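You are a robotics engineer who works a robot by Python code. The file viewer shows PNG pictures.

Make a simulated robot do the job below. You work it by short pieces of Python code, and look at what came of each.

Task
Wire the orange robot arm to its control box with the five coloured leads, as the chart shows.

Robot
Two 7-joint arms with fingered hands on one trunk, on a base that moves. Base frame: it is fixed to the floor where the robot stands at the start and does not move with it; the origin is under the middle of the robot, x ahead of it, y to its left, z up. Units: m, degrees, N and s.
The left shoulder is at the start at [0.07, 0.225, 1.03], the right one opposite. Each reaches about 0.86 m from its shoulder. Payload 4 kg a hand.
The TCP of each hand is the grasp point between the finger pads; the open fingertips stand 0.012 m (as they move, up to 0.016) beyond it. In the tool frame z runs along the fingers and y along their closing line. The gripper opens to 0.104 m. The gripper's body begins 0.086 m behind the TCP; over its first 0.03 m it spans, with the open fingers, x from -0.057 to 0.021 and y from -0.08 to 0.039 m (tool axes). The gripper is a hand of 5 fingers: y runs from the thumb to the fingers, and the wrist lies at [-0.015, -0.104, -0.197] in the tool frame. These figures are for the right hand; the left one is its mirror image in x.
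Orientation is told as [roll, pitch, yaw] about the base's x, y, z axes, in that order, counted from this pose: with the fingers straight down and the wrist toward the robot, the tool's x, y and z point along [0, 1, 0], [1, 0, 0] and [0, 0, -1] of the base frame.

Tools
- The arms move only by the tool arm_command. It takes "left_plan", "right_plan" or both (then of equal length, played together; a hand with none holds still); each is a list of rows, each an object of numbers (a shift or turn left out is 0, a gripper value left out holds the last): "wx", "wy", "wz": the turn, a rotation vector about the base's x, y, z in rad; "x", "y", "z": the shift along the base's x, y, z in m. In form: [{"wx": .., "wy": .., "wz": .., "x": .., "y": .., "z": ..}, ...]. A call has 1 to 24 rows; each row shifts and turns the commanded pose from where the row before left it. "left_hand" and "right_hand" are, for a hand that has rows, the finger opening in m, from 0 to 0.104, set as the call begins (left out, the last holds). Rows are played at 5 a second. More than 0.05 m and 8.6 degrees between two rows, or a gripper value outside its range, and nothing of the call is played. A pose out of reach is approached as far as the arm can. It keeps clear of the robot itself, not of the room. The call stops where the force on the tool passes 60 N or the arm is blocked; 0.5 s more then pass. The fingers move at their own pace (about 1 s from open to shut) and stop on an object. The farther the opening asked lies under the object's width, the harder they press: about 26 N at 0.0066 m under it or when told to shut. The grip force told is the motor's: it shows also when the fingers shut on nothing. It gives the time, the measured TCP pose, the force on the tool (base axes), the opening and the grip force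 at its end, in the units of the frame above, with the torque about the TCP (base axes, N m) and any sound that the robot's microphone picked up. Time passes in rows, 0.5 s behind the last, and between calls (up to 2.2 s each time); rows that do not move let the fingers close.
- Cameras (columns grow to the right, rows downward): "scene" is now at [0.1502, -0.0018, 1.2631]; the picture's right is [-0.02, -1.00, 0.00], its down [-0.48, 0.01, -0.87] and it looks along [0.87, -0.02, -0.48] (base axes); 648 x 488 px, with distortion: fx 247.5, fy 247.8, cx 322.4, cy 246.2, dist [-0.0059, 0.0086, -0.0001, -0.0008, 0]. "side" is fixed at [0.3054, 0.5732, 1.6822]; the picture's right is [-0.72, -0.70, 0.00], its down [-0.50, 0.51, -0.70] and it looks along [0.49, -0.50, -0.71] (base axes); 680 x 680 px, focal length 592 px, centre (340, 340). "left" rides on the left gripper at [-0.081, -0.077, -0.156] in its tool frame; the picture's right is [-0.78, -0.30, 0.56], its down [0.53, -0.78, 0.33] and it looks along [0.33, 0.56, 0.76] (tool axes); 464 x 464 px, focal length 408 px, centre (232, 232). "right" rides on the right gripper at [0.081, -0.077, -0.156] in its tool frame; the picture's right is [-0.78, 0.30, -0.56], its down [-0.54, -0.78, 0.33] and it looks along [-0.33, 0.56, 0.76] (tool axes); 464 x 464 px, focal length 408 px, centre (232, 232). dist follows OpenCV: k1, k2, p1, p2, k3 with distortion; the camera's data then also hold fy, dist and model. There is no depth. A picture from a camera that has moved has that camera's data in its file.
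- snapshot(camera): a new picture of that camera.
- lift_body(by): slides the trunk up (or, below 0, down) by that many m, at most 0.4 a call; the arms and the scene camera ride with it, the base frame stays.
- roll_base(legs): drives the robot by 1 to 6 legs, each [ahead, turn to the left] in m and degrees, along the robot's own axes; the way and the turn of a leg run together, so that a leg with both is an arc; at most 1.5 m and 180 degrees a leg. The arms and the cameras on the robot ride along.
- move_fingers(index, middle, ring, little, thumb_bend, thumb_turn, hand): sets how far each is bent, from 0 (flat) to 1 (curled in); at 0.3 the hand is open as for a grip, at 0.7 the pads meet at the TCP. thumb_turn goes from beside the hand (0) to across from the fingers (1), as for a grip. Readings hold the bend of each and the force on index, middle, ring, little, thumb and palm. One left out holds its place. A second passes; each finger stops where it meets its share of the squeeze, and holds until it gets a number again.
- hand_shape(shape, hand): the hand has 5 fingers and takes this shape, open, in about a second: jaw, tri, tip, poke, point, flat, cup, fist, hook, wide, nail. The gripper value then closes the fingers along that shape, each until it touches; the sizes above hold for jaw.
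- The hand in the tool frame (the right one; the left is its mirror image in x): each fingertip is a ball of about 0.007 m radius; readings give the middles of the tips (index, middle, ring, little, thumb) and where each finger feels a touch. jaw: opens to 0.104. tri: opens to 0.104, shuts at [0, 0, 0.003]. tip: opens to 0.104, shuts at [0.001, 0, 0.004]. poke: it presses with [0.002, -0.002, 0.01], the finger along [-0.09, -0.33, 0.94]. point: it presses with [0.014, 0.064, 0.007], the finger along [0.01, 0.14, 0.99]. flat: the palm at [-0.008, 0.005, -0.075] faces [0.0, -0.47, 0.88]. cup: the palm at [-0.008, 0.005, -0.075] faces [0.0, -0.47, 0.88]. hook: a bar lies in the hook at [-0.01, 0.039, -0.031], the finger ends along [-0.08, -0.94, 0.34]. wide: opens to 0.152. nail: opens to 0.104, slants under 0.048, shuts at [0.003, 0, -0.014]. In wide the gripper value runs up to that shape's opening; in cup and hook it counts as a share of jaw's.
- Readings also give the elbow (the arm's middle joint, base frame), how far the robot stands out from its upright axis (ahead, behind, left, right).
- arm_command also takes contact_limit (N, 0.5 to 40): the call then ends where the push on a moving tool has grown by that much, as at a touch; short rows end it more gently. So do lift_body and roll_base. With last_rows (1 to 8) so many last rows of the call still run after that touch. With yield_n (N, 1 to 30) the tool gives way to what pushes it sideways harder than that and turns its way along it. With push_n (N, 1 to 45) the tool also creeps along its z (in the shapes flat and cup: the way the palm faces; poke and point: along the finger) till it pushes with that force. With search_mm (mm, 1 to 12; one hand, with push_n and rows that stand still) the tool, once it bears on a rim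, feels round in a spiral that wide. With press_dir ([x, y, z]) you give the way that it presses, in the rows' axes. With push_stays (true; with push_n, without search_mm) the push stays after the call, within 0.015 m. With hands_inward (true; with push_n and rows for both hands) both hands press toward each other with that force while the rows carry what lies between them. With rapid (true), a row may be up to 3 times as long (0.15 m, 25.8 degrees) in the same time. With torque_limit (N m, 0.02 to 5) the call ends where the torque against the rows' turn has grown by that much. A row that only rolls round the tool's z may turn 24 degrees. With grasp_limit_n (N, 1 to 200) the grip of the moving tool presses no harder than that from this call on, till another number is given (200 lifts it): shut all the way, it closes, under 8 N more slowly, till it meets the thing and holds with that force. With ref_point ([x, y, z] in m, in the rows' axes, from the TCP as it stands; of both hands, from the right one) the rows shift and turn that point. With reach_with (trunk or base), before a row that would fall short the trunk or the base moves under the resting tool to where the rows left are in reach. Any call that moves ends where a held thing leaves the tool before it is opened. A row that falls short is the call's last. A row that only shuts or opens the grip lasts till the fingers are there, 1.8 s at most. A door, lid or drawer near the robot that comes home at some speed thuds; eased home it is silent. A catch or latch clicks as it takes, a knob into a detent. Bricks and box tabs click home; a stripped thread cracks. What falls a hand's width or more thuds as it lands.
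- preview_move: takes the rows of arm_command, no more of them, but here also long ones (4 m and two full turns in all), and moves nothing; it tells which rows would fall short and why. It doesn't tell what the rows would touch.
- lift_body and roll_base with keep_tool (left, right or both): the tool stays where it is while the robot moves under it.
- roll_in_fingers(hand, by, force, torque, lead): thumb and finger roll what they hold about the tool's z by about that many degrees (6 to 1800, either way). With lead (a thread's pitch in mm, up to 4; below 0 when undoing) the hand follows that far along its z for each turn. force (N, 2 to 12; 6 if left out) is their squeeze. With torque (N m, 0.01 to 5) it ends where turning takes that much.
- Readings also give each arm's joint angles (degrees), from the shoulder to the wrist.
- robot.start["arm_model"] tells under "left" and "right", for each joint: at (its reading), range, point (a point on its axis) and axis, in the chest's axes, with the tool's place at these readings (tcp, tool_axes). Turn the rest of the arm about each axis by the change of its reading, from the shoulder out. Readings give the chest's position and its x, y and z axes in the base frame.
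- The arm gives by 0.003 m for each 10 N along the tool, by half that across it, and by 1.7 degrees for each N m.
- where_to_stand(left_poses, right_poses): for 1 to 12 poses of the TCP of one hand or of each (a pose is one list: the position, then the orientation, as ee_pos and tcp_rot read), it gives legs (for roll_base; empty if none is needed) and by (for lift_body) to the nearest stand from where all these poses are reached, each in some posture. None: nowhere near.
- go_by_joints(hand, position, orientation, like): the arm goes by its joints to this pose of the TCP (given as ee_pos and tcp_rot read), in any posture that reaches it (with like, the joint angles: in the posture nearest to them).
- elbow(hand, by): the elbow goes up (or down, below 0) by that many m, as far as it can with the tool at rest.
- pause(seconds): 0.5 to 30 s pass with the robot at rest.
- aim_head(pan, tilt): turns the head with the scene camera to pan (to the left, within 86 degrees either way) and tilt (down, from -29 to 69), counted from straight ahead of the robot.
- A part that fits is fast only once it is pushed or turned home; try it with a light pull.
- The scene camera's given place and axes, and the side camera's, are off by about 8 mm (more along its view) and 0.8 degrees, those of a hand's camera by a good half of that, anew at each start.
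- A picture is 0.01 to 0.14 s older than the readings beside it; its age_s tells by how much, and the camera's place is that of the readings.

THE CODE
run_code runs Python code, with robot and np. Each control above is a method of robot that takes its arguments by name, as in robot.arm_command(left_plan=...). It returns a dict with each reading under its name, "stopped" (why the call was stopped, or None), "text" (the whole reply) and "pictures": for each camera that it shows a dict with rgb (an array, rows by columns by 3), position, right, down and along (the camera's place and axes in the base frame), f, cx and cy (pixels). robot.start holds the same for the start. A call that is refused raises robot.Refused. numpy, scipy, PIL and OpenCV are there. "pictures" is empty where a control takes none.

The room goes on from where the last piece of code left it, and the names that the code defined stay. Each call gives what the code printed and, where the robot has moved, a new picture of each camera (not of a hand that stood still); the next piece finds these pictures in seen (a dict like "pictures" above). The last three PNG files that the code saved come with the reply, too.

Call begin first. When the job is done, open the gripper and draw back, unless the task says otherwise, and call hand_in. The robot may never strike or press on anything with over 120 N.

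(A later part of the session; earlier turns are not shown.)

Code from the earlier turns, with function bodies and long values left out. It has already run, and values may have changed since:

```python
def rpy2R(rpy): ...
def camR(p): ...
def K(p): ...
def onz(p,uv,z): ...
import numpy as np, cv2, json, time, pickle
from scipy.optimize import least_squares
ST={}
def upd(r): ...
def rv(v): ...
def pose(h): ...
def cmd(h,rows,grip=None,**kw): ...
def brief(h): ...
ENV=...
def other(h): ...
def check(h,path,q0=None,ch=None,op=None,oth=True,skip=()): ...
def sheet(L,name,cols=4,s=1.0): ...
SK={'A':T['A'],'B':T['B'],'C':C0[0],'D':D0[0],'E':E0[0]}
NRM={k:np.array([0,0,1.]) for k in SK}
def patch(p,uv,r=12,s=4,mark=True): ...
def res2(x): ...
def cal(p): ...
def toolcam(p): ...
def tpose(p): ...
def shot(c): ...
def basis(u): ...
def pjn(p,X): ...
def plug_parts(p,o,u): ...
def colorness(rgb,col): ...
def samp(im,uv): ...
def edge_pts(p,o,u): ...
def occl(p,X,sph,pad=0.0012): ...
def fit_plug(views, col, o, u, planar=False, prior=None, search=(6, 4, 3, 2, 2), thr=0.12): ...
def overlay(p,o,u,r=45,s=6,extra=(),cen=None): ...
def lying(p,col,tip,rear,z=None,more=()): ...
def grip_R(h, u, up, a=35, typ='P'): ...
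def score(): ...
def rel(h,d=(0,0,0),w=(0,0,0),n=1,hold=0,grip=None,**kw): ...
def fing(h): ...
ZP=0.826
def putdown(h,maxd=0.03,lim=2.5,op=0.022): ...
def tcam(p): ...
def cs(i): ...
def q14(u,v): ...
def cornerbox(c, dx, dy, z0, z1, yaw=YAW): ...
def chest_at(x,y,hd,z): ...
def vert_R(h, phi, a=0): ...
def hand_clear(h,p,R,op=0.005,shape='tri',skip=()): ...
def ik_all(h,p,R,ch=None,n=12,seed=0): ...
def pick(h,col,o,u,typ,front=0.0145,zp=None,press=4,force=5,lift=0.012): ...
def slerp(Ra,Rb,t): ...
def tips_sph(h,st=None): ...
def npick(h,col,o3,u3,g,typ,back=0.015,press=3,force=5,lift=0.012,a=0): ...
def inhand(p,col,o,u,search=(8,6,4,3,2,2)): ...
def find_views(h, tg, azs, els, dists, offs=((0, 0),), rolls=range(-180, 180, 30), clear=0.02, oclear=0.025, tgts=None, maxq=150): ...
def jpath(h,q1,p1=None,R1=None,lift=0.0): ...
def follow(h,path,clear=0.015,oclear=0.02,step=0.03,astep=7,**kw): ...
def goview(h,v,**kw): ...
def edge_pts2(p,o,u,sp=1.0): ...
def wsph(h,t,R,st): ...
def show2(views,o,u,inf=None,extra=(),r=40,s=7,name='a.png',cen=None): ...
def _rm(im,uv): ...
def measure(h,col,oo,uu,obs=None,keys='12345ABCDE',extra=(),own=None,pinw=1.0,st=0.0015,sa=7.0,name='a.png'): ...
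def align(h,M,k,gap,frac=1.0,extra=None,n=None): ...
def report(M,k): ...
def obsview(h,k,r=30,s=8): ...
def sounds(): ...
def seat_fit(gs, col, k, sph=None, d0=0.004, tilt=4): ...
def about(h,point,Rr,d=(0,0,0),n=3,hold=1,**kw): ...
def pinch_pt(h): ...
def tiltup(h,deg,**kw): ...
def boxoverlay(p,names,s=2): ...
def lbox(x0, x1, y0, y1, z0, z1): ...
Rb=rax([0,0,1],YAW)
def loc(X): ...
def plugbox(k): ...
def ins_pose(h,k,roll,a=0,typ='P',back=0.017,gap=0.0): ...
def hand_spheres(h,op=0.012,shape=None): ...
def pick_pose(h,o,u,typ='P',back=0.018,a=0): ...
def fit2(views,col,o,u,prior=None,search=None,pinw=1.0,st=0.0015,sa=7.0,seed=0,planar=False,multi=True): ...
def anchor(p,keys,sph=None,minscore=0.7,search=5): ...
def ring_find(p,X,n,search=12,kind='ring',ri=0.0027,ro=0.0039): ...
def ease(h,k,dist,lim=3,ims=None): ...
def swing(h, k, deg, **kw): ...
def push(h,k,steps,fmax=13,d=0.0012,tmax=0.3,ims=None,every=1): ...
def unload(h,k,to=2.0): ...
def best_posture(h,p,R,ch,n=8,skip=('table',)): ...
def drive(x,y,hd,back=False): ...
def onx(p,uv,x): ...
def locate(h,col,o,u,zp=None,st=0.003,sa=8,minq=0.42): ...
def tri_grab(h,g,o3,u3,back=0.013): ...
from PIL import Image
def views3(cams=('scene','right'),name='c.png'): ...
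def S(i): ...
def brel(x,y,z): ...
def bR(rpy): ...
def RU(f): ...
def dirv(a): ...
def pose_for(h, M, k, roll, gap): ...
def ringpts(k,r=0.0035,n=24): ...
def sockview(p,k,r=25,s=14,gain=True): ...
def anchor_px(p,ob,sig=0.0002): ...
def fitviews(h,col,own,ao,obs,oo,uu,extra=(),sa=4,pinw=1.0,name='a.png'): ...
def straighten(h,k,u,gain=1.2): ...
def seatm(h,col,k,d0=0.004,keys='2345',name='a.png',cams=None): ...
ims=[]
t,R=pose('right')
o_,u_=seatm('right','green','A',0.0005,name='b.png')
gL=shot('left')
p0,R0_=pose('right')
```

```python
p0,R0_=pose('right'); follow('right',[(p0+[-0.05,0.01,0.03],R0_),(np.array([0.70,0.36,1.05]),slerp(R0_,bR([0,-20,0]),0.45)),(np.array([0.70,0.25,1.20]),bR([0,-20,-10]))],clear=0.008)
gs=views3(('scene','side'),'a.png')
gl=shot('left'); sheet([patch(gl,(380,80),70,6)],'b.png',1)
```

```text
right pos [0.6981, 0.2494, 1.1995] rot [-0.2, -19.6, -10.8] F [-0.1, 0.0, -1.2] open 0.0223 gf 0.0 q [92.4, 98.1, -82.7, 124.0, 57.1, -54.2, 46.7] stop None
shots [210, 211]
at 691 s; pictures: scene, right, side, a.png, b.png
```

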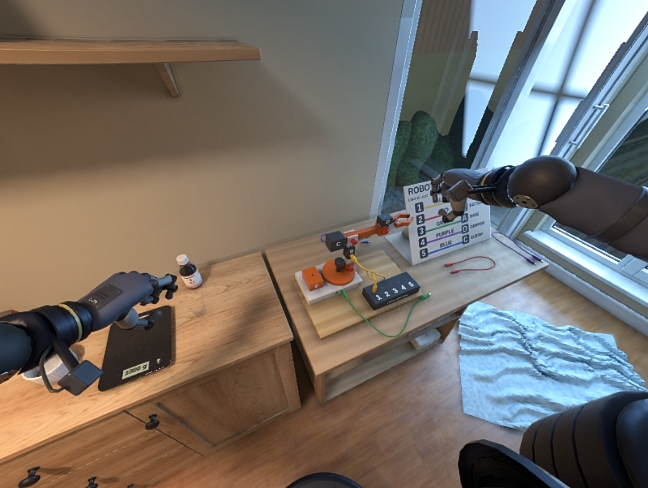

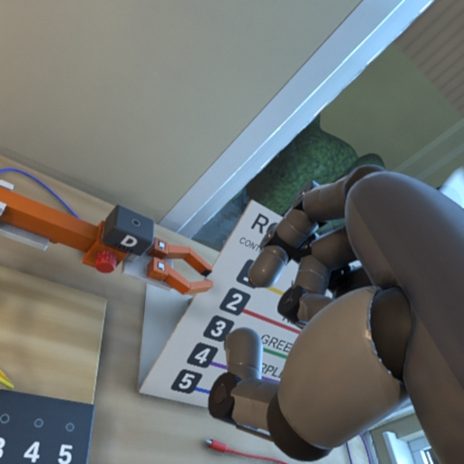

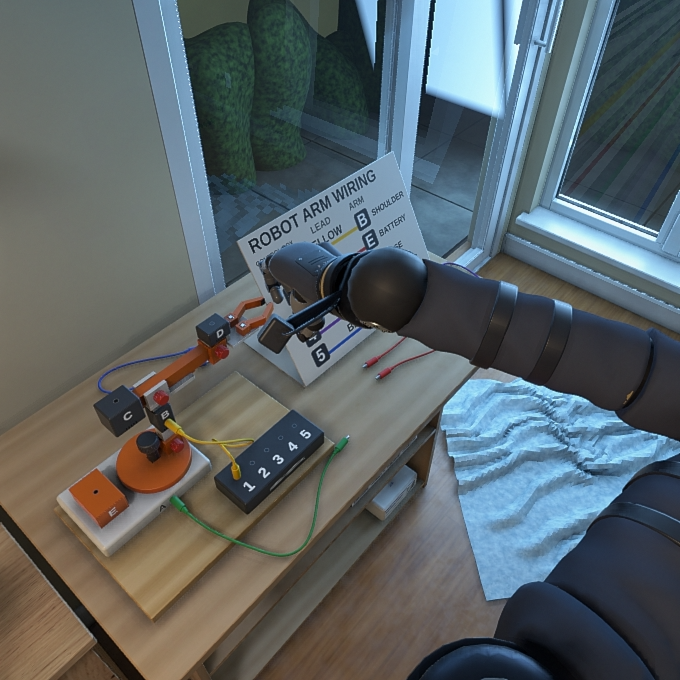

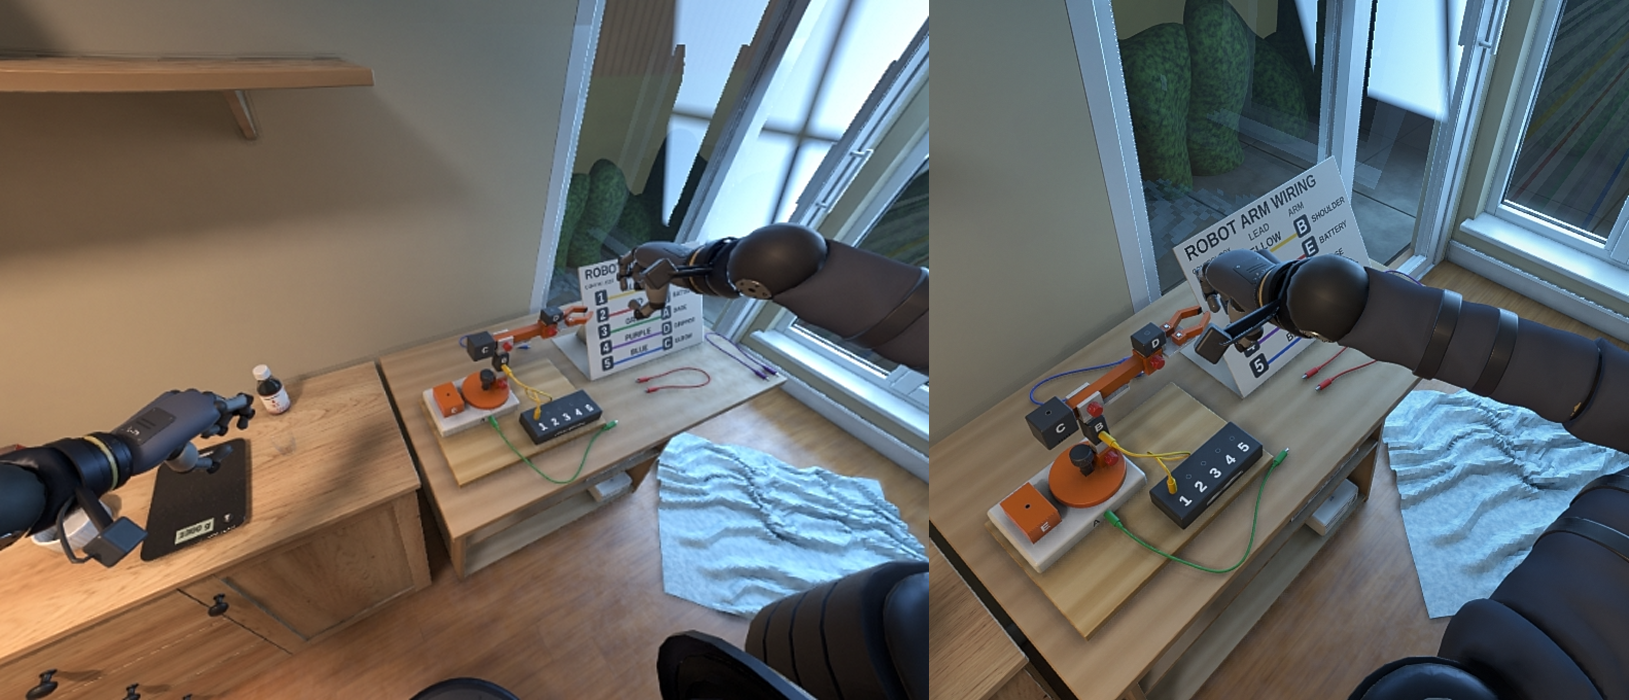

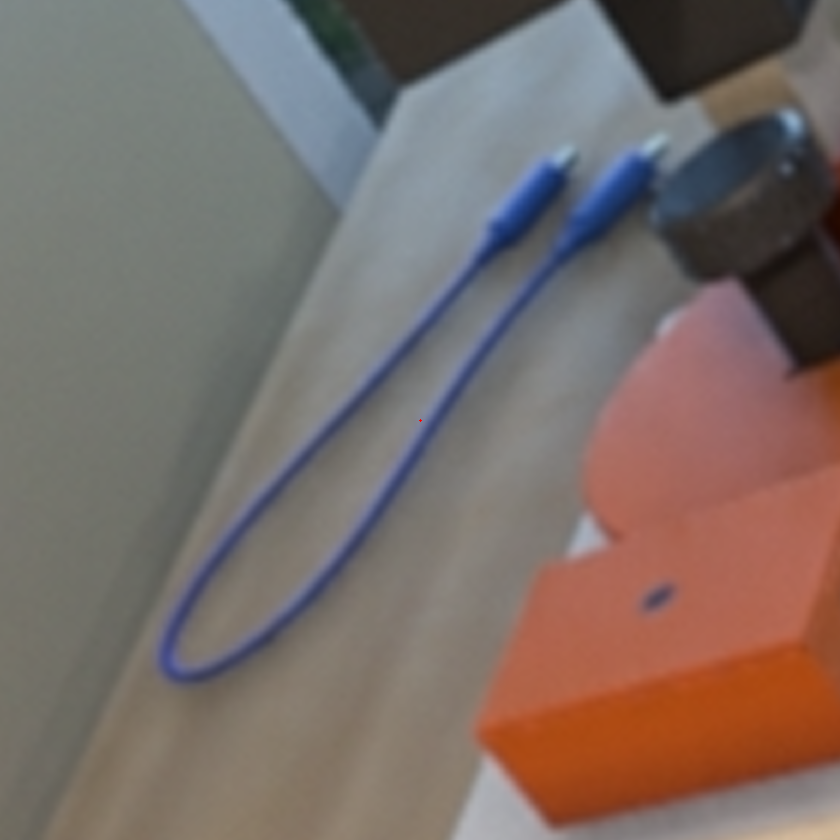

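```python
for phi in (20,25,30,35,40):
    print(phi,[ (a,hand_clear('left',*ins_pose('left','2',phi,a),0.005,'nail')) for a in (0,5,10)])
p2,R2=ins_pose('left','2',28,3)
for st in [(0.0,0.05,0,1.15),(0.05,0.1,0,1.2),(0.1,0.1,0,1.25),(0.1,0.0,10,1.25),(0.1,0.1,-10,1.2),(0.15,0.1,0,1.3),(0.0,0.0,10,1.15)]:
    print(st,best_posture('left',p2,R2,chest_at(*st)))
g=gs[1]
def sidez(uv,z=ZP): return onz(SIDE,uv,z)
ob=[(SK['2'],(253.5,464.5)),(SK['5'],(294,425)),(SK['E'],(95,492)),(SK['C'],(116.5,401)),(SK['D'],(212,323))]
sheet([patch(g,uv,12,12) for _,uv in ob],'a.png',5)
```

```text
20 [(0, (-0.0013, 'box:1')), (5, (-0.0004, 'p1:18')), (10, (-0.0005, 'p1:18'))]
25 [(0, (-0.0022, 'box:0')), (5, (0.0018, 'p1:19')), (10, (0.0018, 'p1:19'))]
30 [(0, (-0.0025, 'box:0')), (5, (0.0029, 'box:0')), (10, (0.0036, 'p1:19'))]
35 [(0, (-0.0025, 'box:0')), (5, (0.0029, 'box:0')), (10, (0.0054, 'p1:19'))]
40 [(0, (-0.0025, 'box:0')), (5, (0.0029, 'box:0')), (10, (0.0065, 'box:4'))]
(0.0, 0.05, 0, 1.15) [(0.116, 'box:7', 63, [55, 40, -76, 77, -44, -30, 26]), (0.116, 'box:7', 46, [31, 23, -27, 77, -14, -14, -42])]
(0.05, 0.1, 0, 1.2) [(0.116, 'box:7', 60, [52, 37, -84, 83, -48, -42, 29]), (0.116, 'box:7', 36, [19, 13, -20, 83, -24, -12, -46])]
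(0.1, 0.1, 0, 1.25) [(0.116, 'box:7', 59, [45, 39, -85, 85, -56, -48, 34]), (0.116, 'box:7', 34, [59, 38, -106, 85, 130, 57, -137])]
(0.1, 0.0, 10, 1.25) [(0.116, 'box:7', 57, [40, 34, -70, 75, -76, -27, 45]), (0.116, 'box:7', 43, [60, 35, -104, 75, 117, 43, -125])]
(0.1, 0.1, -10, 1.2) [(0.116, 'box:7', 43, [47, 56, -87, 101, -47, -56, 31]), (0.116, 'box:7', 41, [1, 18, -7, 101, -24, -16, -46])]
(0.15, 0.1, 0, 1.3) [(0.116, 'box:7', 59, [37, 39, -86, 85, -64, -53, 39]), (0.116, 'box:7', 37, [50, 38, -106, 85, 124, 62, -135])]
(0.0, 0.0, 10, 1.15) [(0.116, 'box:7', 49, [52, 26, -62, 63, -56, -13, 24]), (0.116, 'box:7', 42, [43, 19, -40, 63, -12, -6, -38])]
at 691 s; pictures: a.png
```

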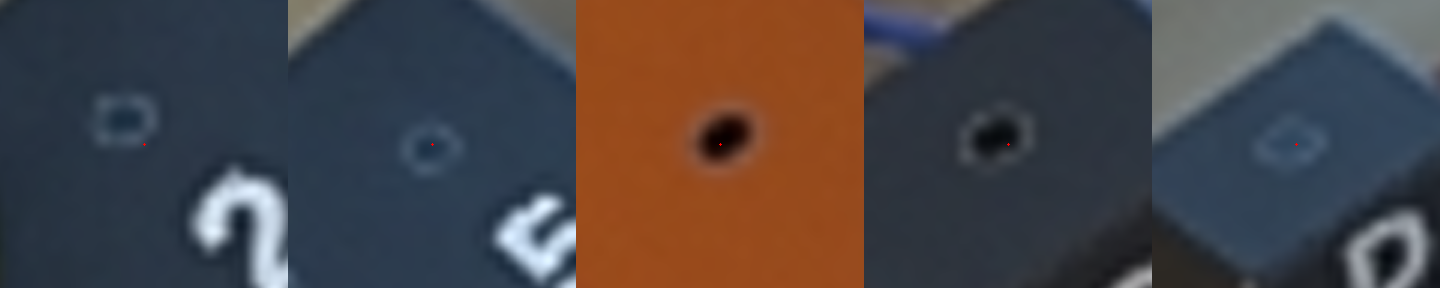

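```python
offs=[(-1.65,-2.1),(-0.1,0.25),(0.35,-0.6),(-1.0,-0.6),(-0.6,-0.1)]
ob2=[(X,np.array(uv)+o) for (X,uv),o in zip(ob,offs)]
def mkS(p,x):
    q=dict(p); q['position']=np.array(p['position'])+x[:3]; q['right'],q['down'],q['along']=(rv(x[3:])@camR(p)).T; return q
so=least_squares(lambda x:np.r_[np.concatenate([(pjn(mkS(g,x),X)[0]-uv)/0.4 for X,uv in ob2]),x[:3]/0.01,x[3:]/0.015],np.zeros(6),x_scale=1e-3)
XS=so.x; print(XS,so.fun[:10].round(1))
def side(): return mkS(shot('side'),XS)
SIDE=side()
for n,uv in dict(tipA=(364,367),tipB=(377,379),apex=(447,328),green=(348,436),pur1=(514,312),pur2=(524,302),papex=(440,267),bapex=(99,385)).items(): print(n,onz(SIDE,uv,0.824).round(3))
upd(robot.aim_head(pan=0,tilt=45))
drive(0.17,0.17,-10)
brief('left');brief('right')
```

```text
[-0.0112  0.0013  0.0015 -0.0007  0.0084  0.0012] [-0.   0.  -0.1 -0.2 -0.1  0.1 -0.1  0.1  0.4 -0. ]
tipA [ 0.789 -0.008  0.824]
tipB [ 0.751 -0.003  0.824]
apex [ 0.74  -0.208  0.824]
green [0.7   0.13  0.824]
pur1 [ 0.668 -0.347  0.824]
pur2 [ 0.67  -0.39   0.824]
papex [ 0.873 -0.357  0.824]
bapex [1.113 0.375 0.824]
base [0.1744, 0.1731, -9.7] None [0.546, 0.27, 0.592, 0.62]
left pos [0.7015, 0.2325, 1.0991] rot [6.3, -23.7, -55.9] F [0.3, 0.3, 0.2] open 0.0224 gf 0.2 q [70.5, 68.3, -80.7, 126.8, 47.8, -31.2, 29.6] stop None
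right pos [0.5836, -0.3564, 1.1988] rot [-0.3, -19.8, -20.0] F [-0.5, 0.0, -0.2] open 0.0223 gf 0.0 q [92.1, 98.1, -82.5, 124.1, 57.0, -54.2, 46.9] stop None
at 703 s; pictures: scene, right, left, side
```

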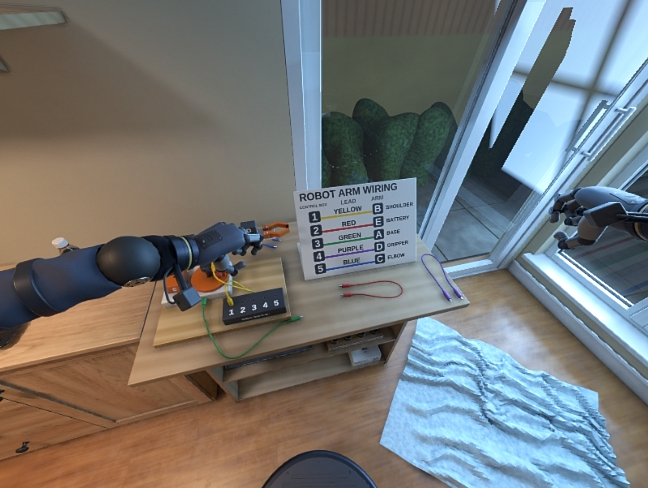

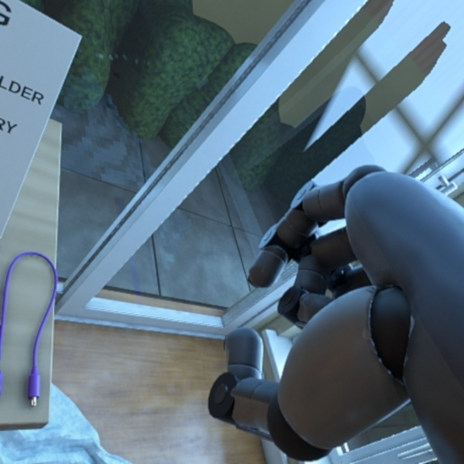

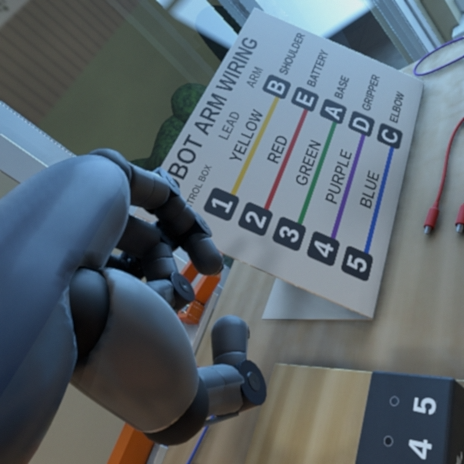

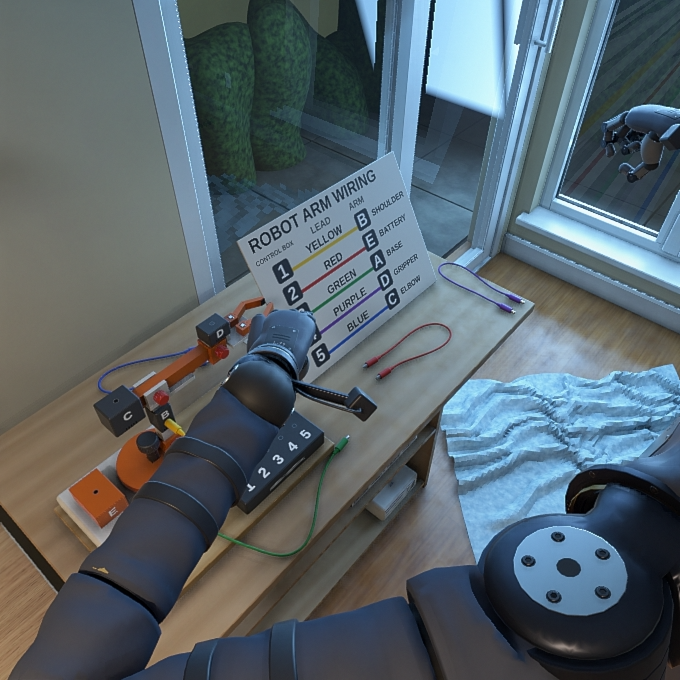

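```python
gS=shot('scene'); Image.fromarray(patch(gS,(372,290),45,10,False)).save('a.png')
for h,yaw in [('right',90),('right',70),('right',50),('left',-90),('left',-70)]:
    R=rpy2R([0,0,yaw]); p=np.array([0.75,-0.205,0.815])
    p0,R0_=pose(h)
    print(h,yaw,hand_clear(h,p,R,0.02,'nail',skip=('table',)),check(h,[(p+[0,0,0.15],R),(p+[0,0,0.03],R)]))
```

```text
right 90 (0.031, 'shelf:12') {'ik': np.float64(0.0296), 'env': 0.0385, 'what': 'table:12', 'other': 0.326, 'q': array([  66.,   23.,  -89.,   21.,  127.,  -76., -114.])}
right 70 (0.031, 'shelf:12') {'ik': np.float64(0.0003), 'env': 0.031, 'what': 'table:12', 'other': 0.326, 'q': array([ 64.,  26., -85.,  25., 127., -66., -98.])}
right 50 (0.031, 'shelf:12') {'ik': np.float64(0.0002), 'env': 0.031, 'what': 'table:12', 'other': 0.326, 'q': array([ 62.,  37., -86.,  48., 120., -45., -70.])}
left -90 (0.031, 'shelf:12') {'ik': np.float64(0.1202), 'env': 0.0428, 'what': 'table:21', 'other': 0.242, 'q': array([ 59., -21., -71.,  19.,  80., -37., -52.])}
left -70 (0.031, 'shelf:12') {'ik': np.float64(0.103), 'env': 0.0529, 'what': 'table:21', 'other': 0.213, 'q': array([ 62., -21., -90.,  26.,  77., -28., -14.])}
at 703 s; pictures: a.png
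```

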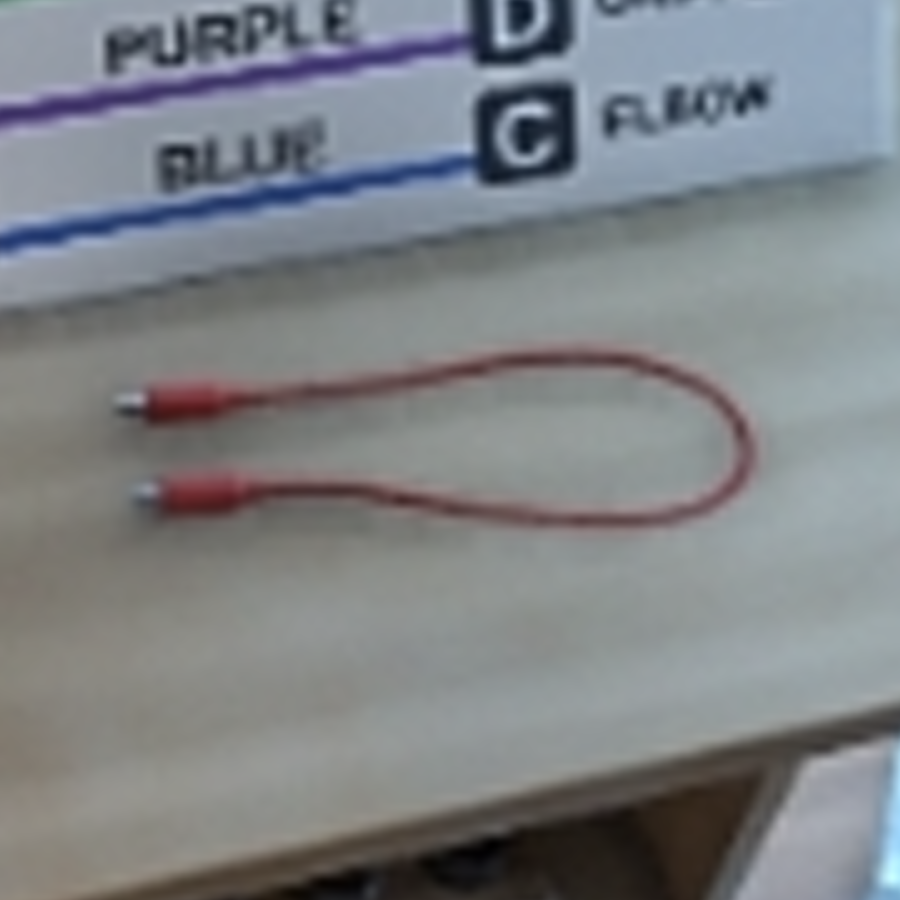

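```python
def cable_pts(g,col,box,z=0.822,thr=0.15):
    # coloured pixels, laid on the plane z, inside box (x0,x1,y0,y1)
    c=colorness(g['rgb'],col); ys,xs=np.nonzero(c>thr); P=np.array([onz(g,(x,y),z) for x,y in zip(xs,ys)])
    ok=(P[:,0]>box[0])&(P[:,0]<box[1])&(P[:,1]>box[2])&(P[:,1]<box[3]); return P[ok]
def cable_at(P,near,r=0.012):
    c=P[np.linalg.norm(P[:,:2]-np.asarray(near)[:2],axis=1).argmin()]
    for i in range(3):
        Q=P[np.linalg.norm(P-c,axis=1)<r]; m=Q.mean(0); w,v=np.linalg.eigh(np.cov(Q[:,:2].T)); u=np.r_[v[:,1],0]
        Q2=Q[np.abs((Q-c)@u)<0.004]; c=c+ (Q2.mean(0)-c)-u*((Q2.mean(0)-c)@u)
    return c,u
P=cable_pts(gS,'red',(0.68,0.83,-0.26,0.0)); ap=P[P[:,1].argmin()]; print(ap,cable_at(P,ap+[-0.01,0,0]))
p0,R0_=pose('left'); follow('left',[(np.array([0.66,0.40,1.18]),R0_)])
upd(robot.lift_body(by=1.22-ST['chest position'][2]))
R=rpy2R([0,0,68]); follow('right',[(np.array([0.72,-0.22,1.0]),R),(np.array([0.742,-0.205,0.85]),R)])
upd(robot.pause(seconds=0.5)); g=shot('right'); P=cable_pts(g,'red',(0.68,0.83,-0.26,0.0)); print(len(P),cable_at(P,[0.742,-0.205]))
```

```text
[ 0.7484 -0.197   0.822 ] (array([ 0.7484, -0.197 ,  0.822 ]), array([-0.9999, -0.0155,  0.    ]))
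left pos [0.6601, 0.3992, 1.1825] rot [6.4, -23.8, -56.0] F [0.7, 0.1, 0.6] open 0.0224 gf 0.0 q [80.1, 100.9, -77.4, 127.8, 115.2, -32.7, -31.9] stop None
right pos [0.7422, -0.2049, 0.8511] rot [0.2, -0.1, 68.0] F [-0.8, -0.7, -0.6] open 0.0223 gf 0.0 q [69.7, 40.3, -83.3, 52.2, 119.5, -64.0, -79.3] stop None
4707 (array([ 0.7398, -0.2114,  0.822 ]), array([-0.9481,  0.3178,  0.    ]))
at 712 s; pictures: scene, right, left, side
```

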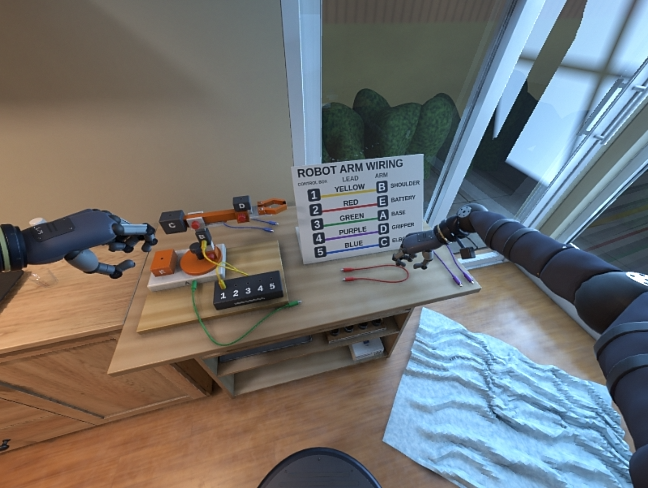

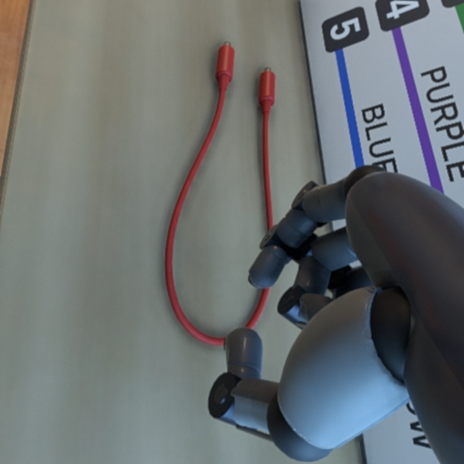

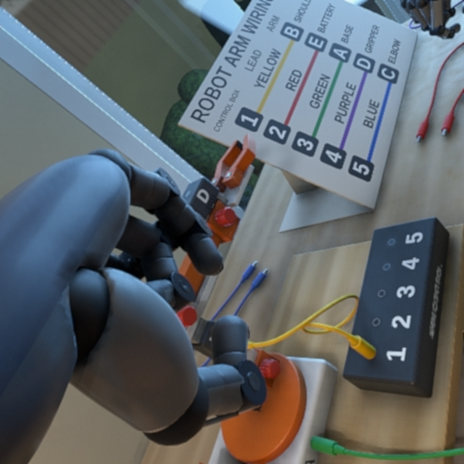

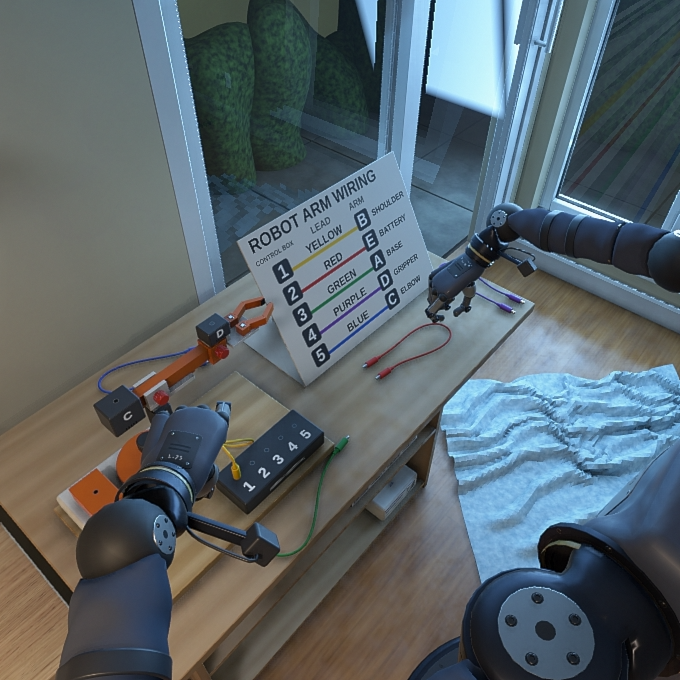

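```python
c,u=cable_at(P,[0.742,-0.205]); cmd('right',[{}]*3,0.015); upd(robot.pause(seconds=0.5)); g=shot('right')
P=cable_pts(g,'red',(0.68,0.83,-0.26,0.0)); c,u=cable_at(P,[0.742,-0.205]); u=u*np.sign(-u[0]); print(c,u)
r=npick('right','red',np.r_[c[:2],0.826],u,g,'P',back=0.0,lift=0.02)
g=shot('right'); sheet([patch(g,(245,310),70,6,False)],'a.png',1)
```

```text
[ 0.7397 -0.2113  0.822 ] [-0.9475  0.3197  0.    ]
right pos [0.7434, -0.2126, 0.8125] rot [-0.3, -0.2, 71.1] F [-0.1, 0.1, 1.0] open 0.0149 gf 0.1 q [66.6, 34.6, -82.7, 40.0, 121.8, -66.3, -90.4] stop stopped in row 11 (right hand): the force on the tool changed by as much as was asked; the commanded pose now lies on the row's line, as far along as the tool got
  right open 0.015 gf 0.1 ff [3.5, 0.0, 0.1, 0.0, 0.1, 0.0] F [0.05, 0.21, 2.37] tips [0.0034, 0.014, -0.0136] [0.002, -0.0157, -0.0149] ['right_touch: [[0.0069, 0.0144, -0.0072], -, -, -, -]']
  right open 0.0001 gf 5.3 ff [1.3, 0.0, 0.0, 0.0, 0.9, 0.1] F [0.68, 0.73, 3.19] tips [0.0051, 0.0051, -0.0131] [0.0029, -0.0099, -0.0142] ['right_touch: [[0.0081, 0.0079, -0.0059], -, -, -, [-0.0013, -0.0036, -0.0058]]']
right pos [0.7446, -0.2136, 0.8331] rot [-0.4, -0.1, 71.1] F [0.3, -0.3, -0.5] open 0.0001 gf 5.1 q [68.1, 36.7, -82.3, 44.0, 120.7, -66.8, -87.4] stop None
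  right open 0.0001 gf 5.1 ff [0.0, 0.0, 0.0, 0.0, 0.1, 0.1] F [0.68, 0.73, 3.19] tips [0.0051, 0.0051, -0.0131] [0.0029, -0.0099, -0.0142] []
at 723 s; pictures: scene, right, side, a.png
```

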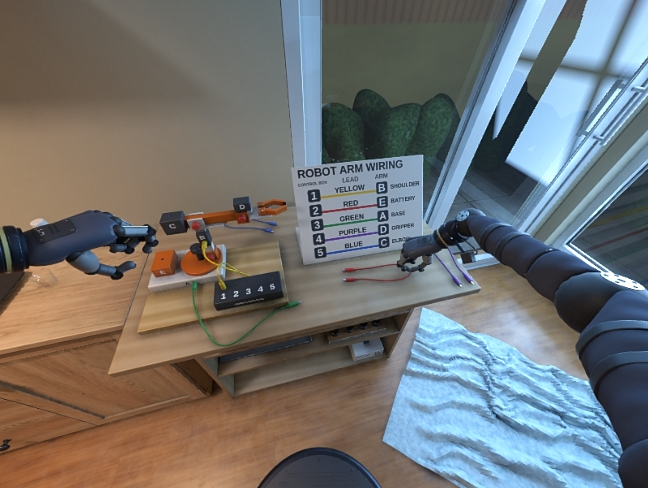

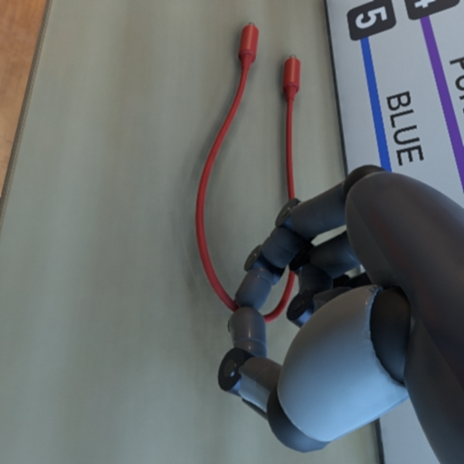

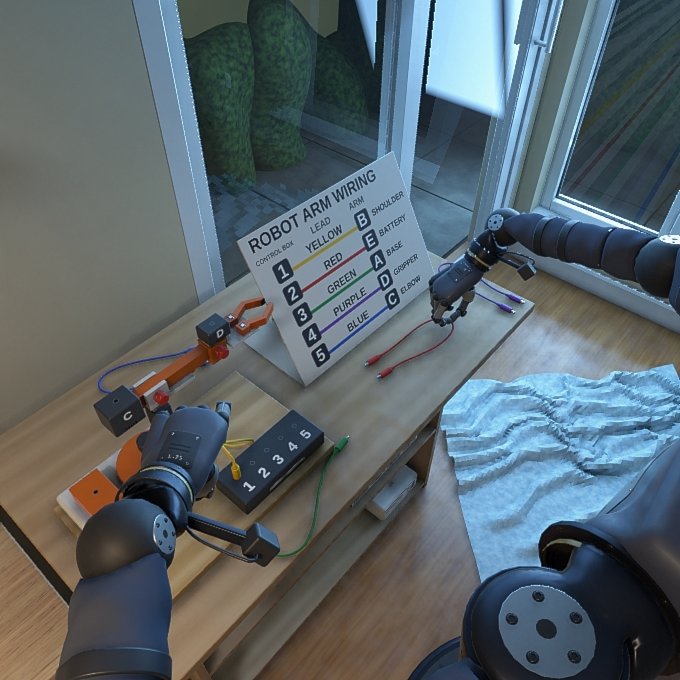

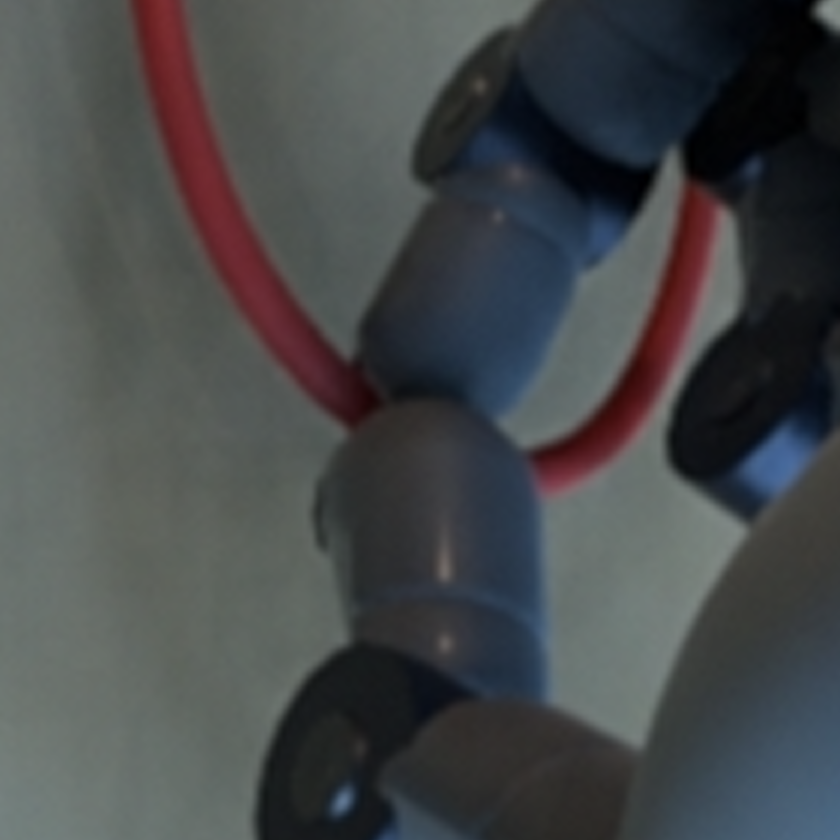

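```python
R=pose('right')[1]
follow('right',[(np.array([0.75,-0.20,0.88]),R)],step=0.006,clear=0.008)
g1=shot('right'); s1=side()
follow('right',[(np.array([0.755,-0.185,0.94]),R)],step=0.006)
g2=shot('right'); s2=side()
sheet([patch(g1,(245,200),200,1.5,False) if False else cv2.resize(np.asarray(g1['rgb']),(600,600)),cv2.resize(np.asarray(g2['rgb']),(600,600)),patch(s2,(415,335),75,4,False)],'a.png',3)
```

```text
right pos [0.7492, -0.2003, 0.8781] rot [-0.3, -0.2, 71.1] F [0.2, 0.5, -0.4] open 0.0001 gf 4.5 q [71.8, 39.3, -81.8, 51.5, 118.4, -67.9, -80.1] stop None
right pos [0.7557, -0.1849, 0.941] rot [-0.3, -0.1, 71.1] F [-0.7, 0.3, 0.7] open 0.0001 gf 4.9 q [77.7, 40.6, -82.6, 57.0, 117.9, -70.2, -72.9] stop None
at 728 s; pictures: scene, right, side, a.png
```

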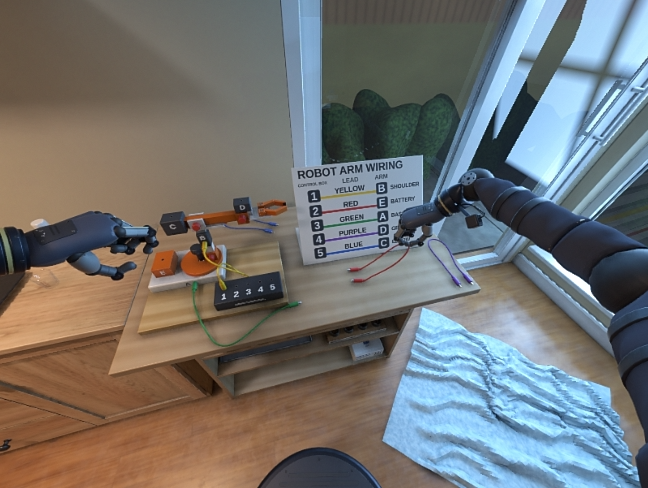

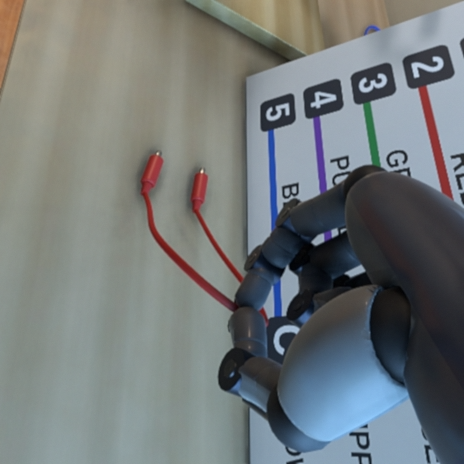

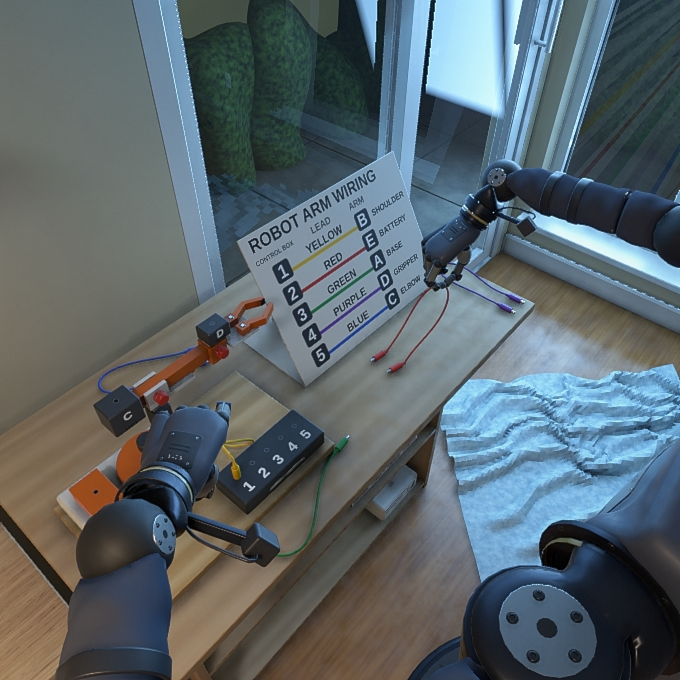

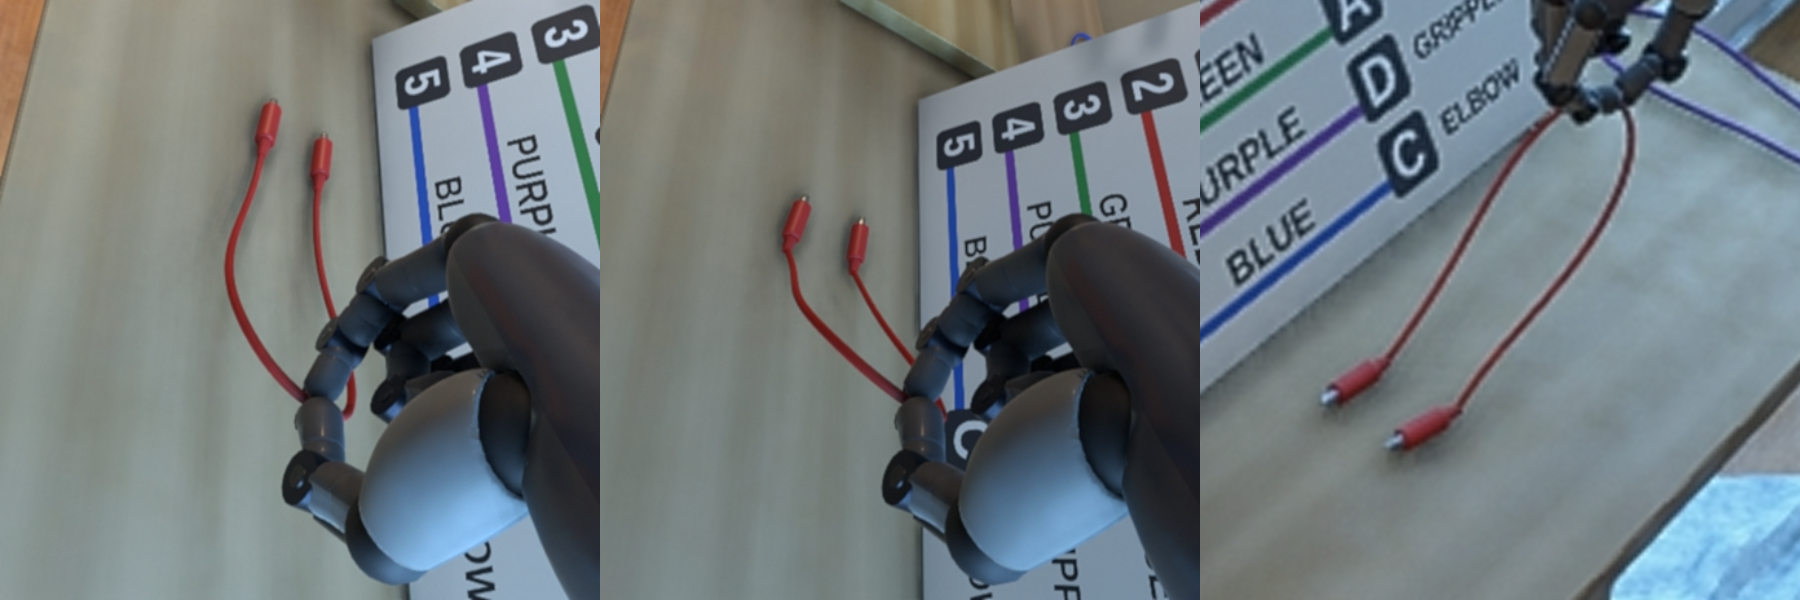

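```python
follow('right',[(np.array([0.76,-0.18,1.00]),R),(np.array([0.765,-0.18,1.035]),R)],step=0.006)
upd(robot.pause(seconds=1.5))
s1=side()
follow('right',[(np.array([0.765,-0.12,1.02]),R),(np.array([0.765,-0.05,0.99]),R)],step=0.007)
s2=side()
sheet([patch(s1,(425,310),85,4,False),patch(s2,(410,320),85,4,False)],'a.png',2)
```

```text
right pos [0.7645, -0.1795, 1.0335] rot [-0.5, 0.3, 71.1] F [-0.7, 0.6, -0.5] open 0.0001 gf 4.3 q [88.6, 40.0, -83.9, 57.3, 119.4, -77.6, -66.6] stop None
right pos [0.7636, -0.0501, 0.9914] rot [-0.3, -0.1, 71.1] F [0.6, 0.1, 0.5] open 0.0001 gf 5.0 q [84.4, 33.8, -86.2, 70.3, 113.3, -63.5, -51.5] stop None
at 738 s; pictures: scene, right, side, a.png
```

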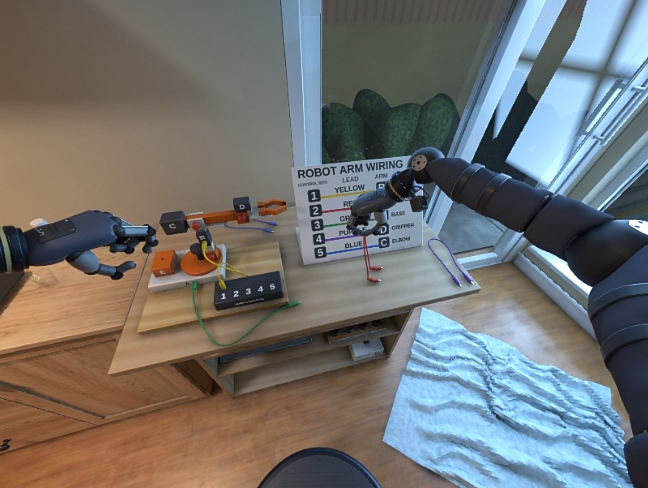

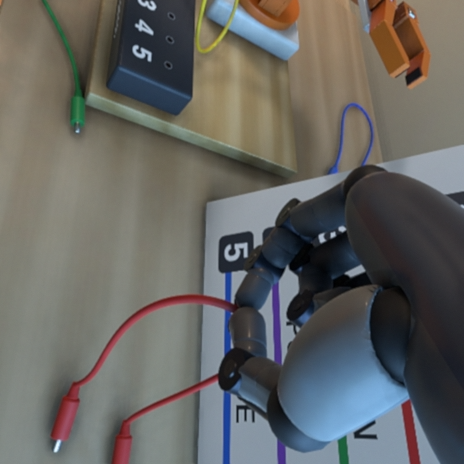

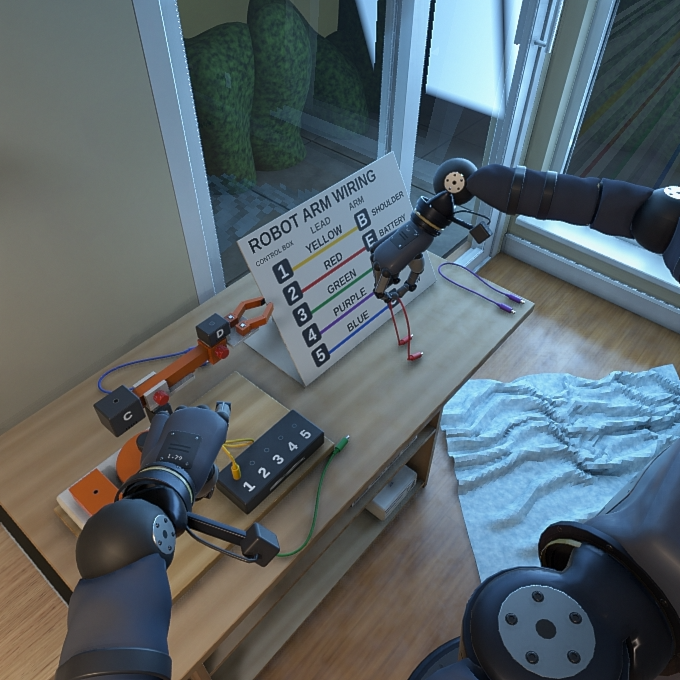

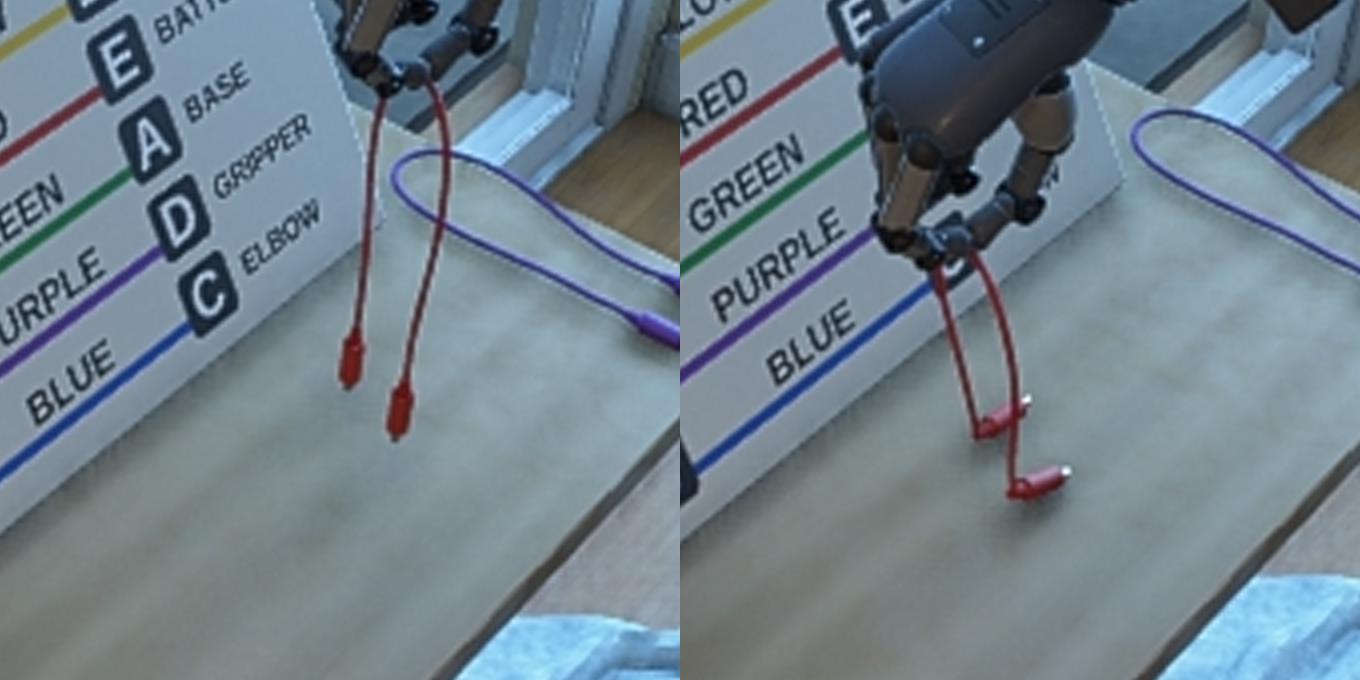

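```python
follow('right',[(np.array([0.763,0.01,0.955]),R),(np.array([0.76,0.055,0.90]),R),(np.array([0.757,0.078,0.85]),R),(np.array([0.756,0.082,0.823]),R)],step=0.008,clear=0.002)
rel('right',[0,0,-0.008],n=8,contact_limit=2); brief('right')
cmd('right',[{}]*4,0.022); rel('right',[0,0,0.05],n=5,hold=1)
g=shot('right'); s2=side(); sheet([cv2.resize(np.asarray(g['rgb']),(680,680)),patch(s2,(385,380),85,4,False)],'a.png',2)
```

```text
right pos [0.756, 0.0821, 0.823] rot [-0.3, -0.1, 71.1] F [-0.3, -0.7, 0.0] open 0.0001 gf 5.1 q [70.3, 16.8, -93.1, 62.2, 104.6, -44.6, -48.0] stop None
right pos [0.7578, 0.0816, 0.8153] rot [-0.4, 0.0, 71.1] F [0.3, 0.2, 0.4] open 0.0001 gf 5.6 q [69.4, 16.4, -92.9, 61.3, 104.5, -44.3, -48.9] stop None
at 751 s; pictures: scene, right, side, a.png
```

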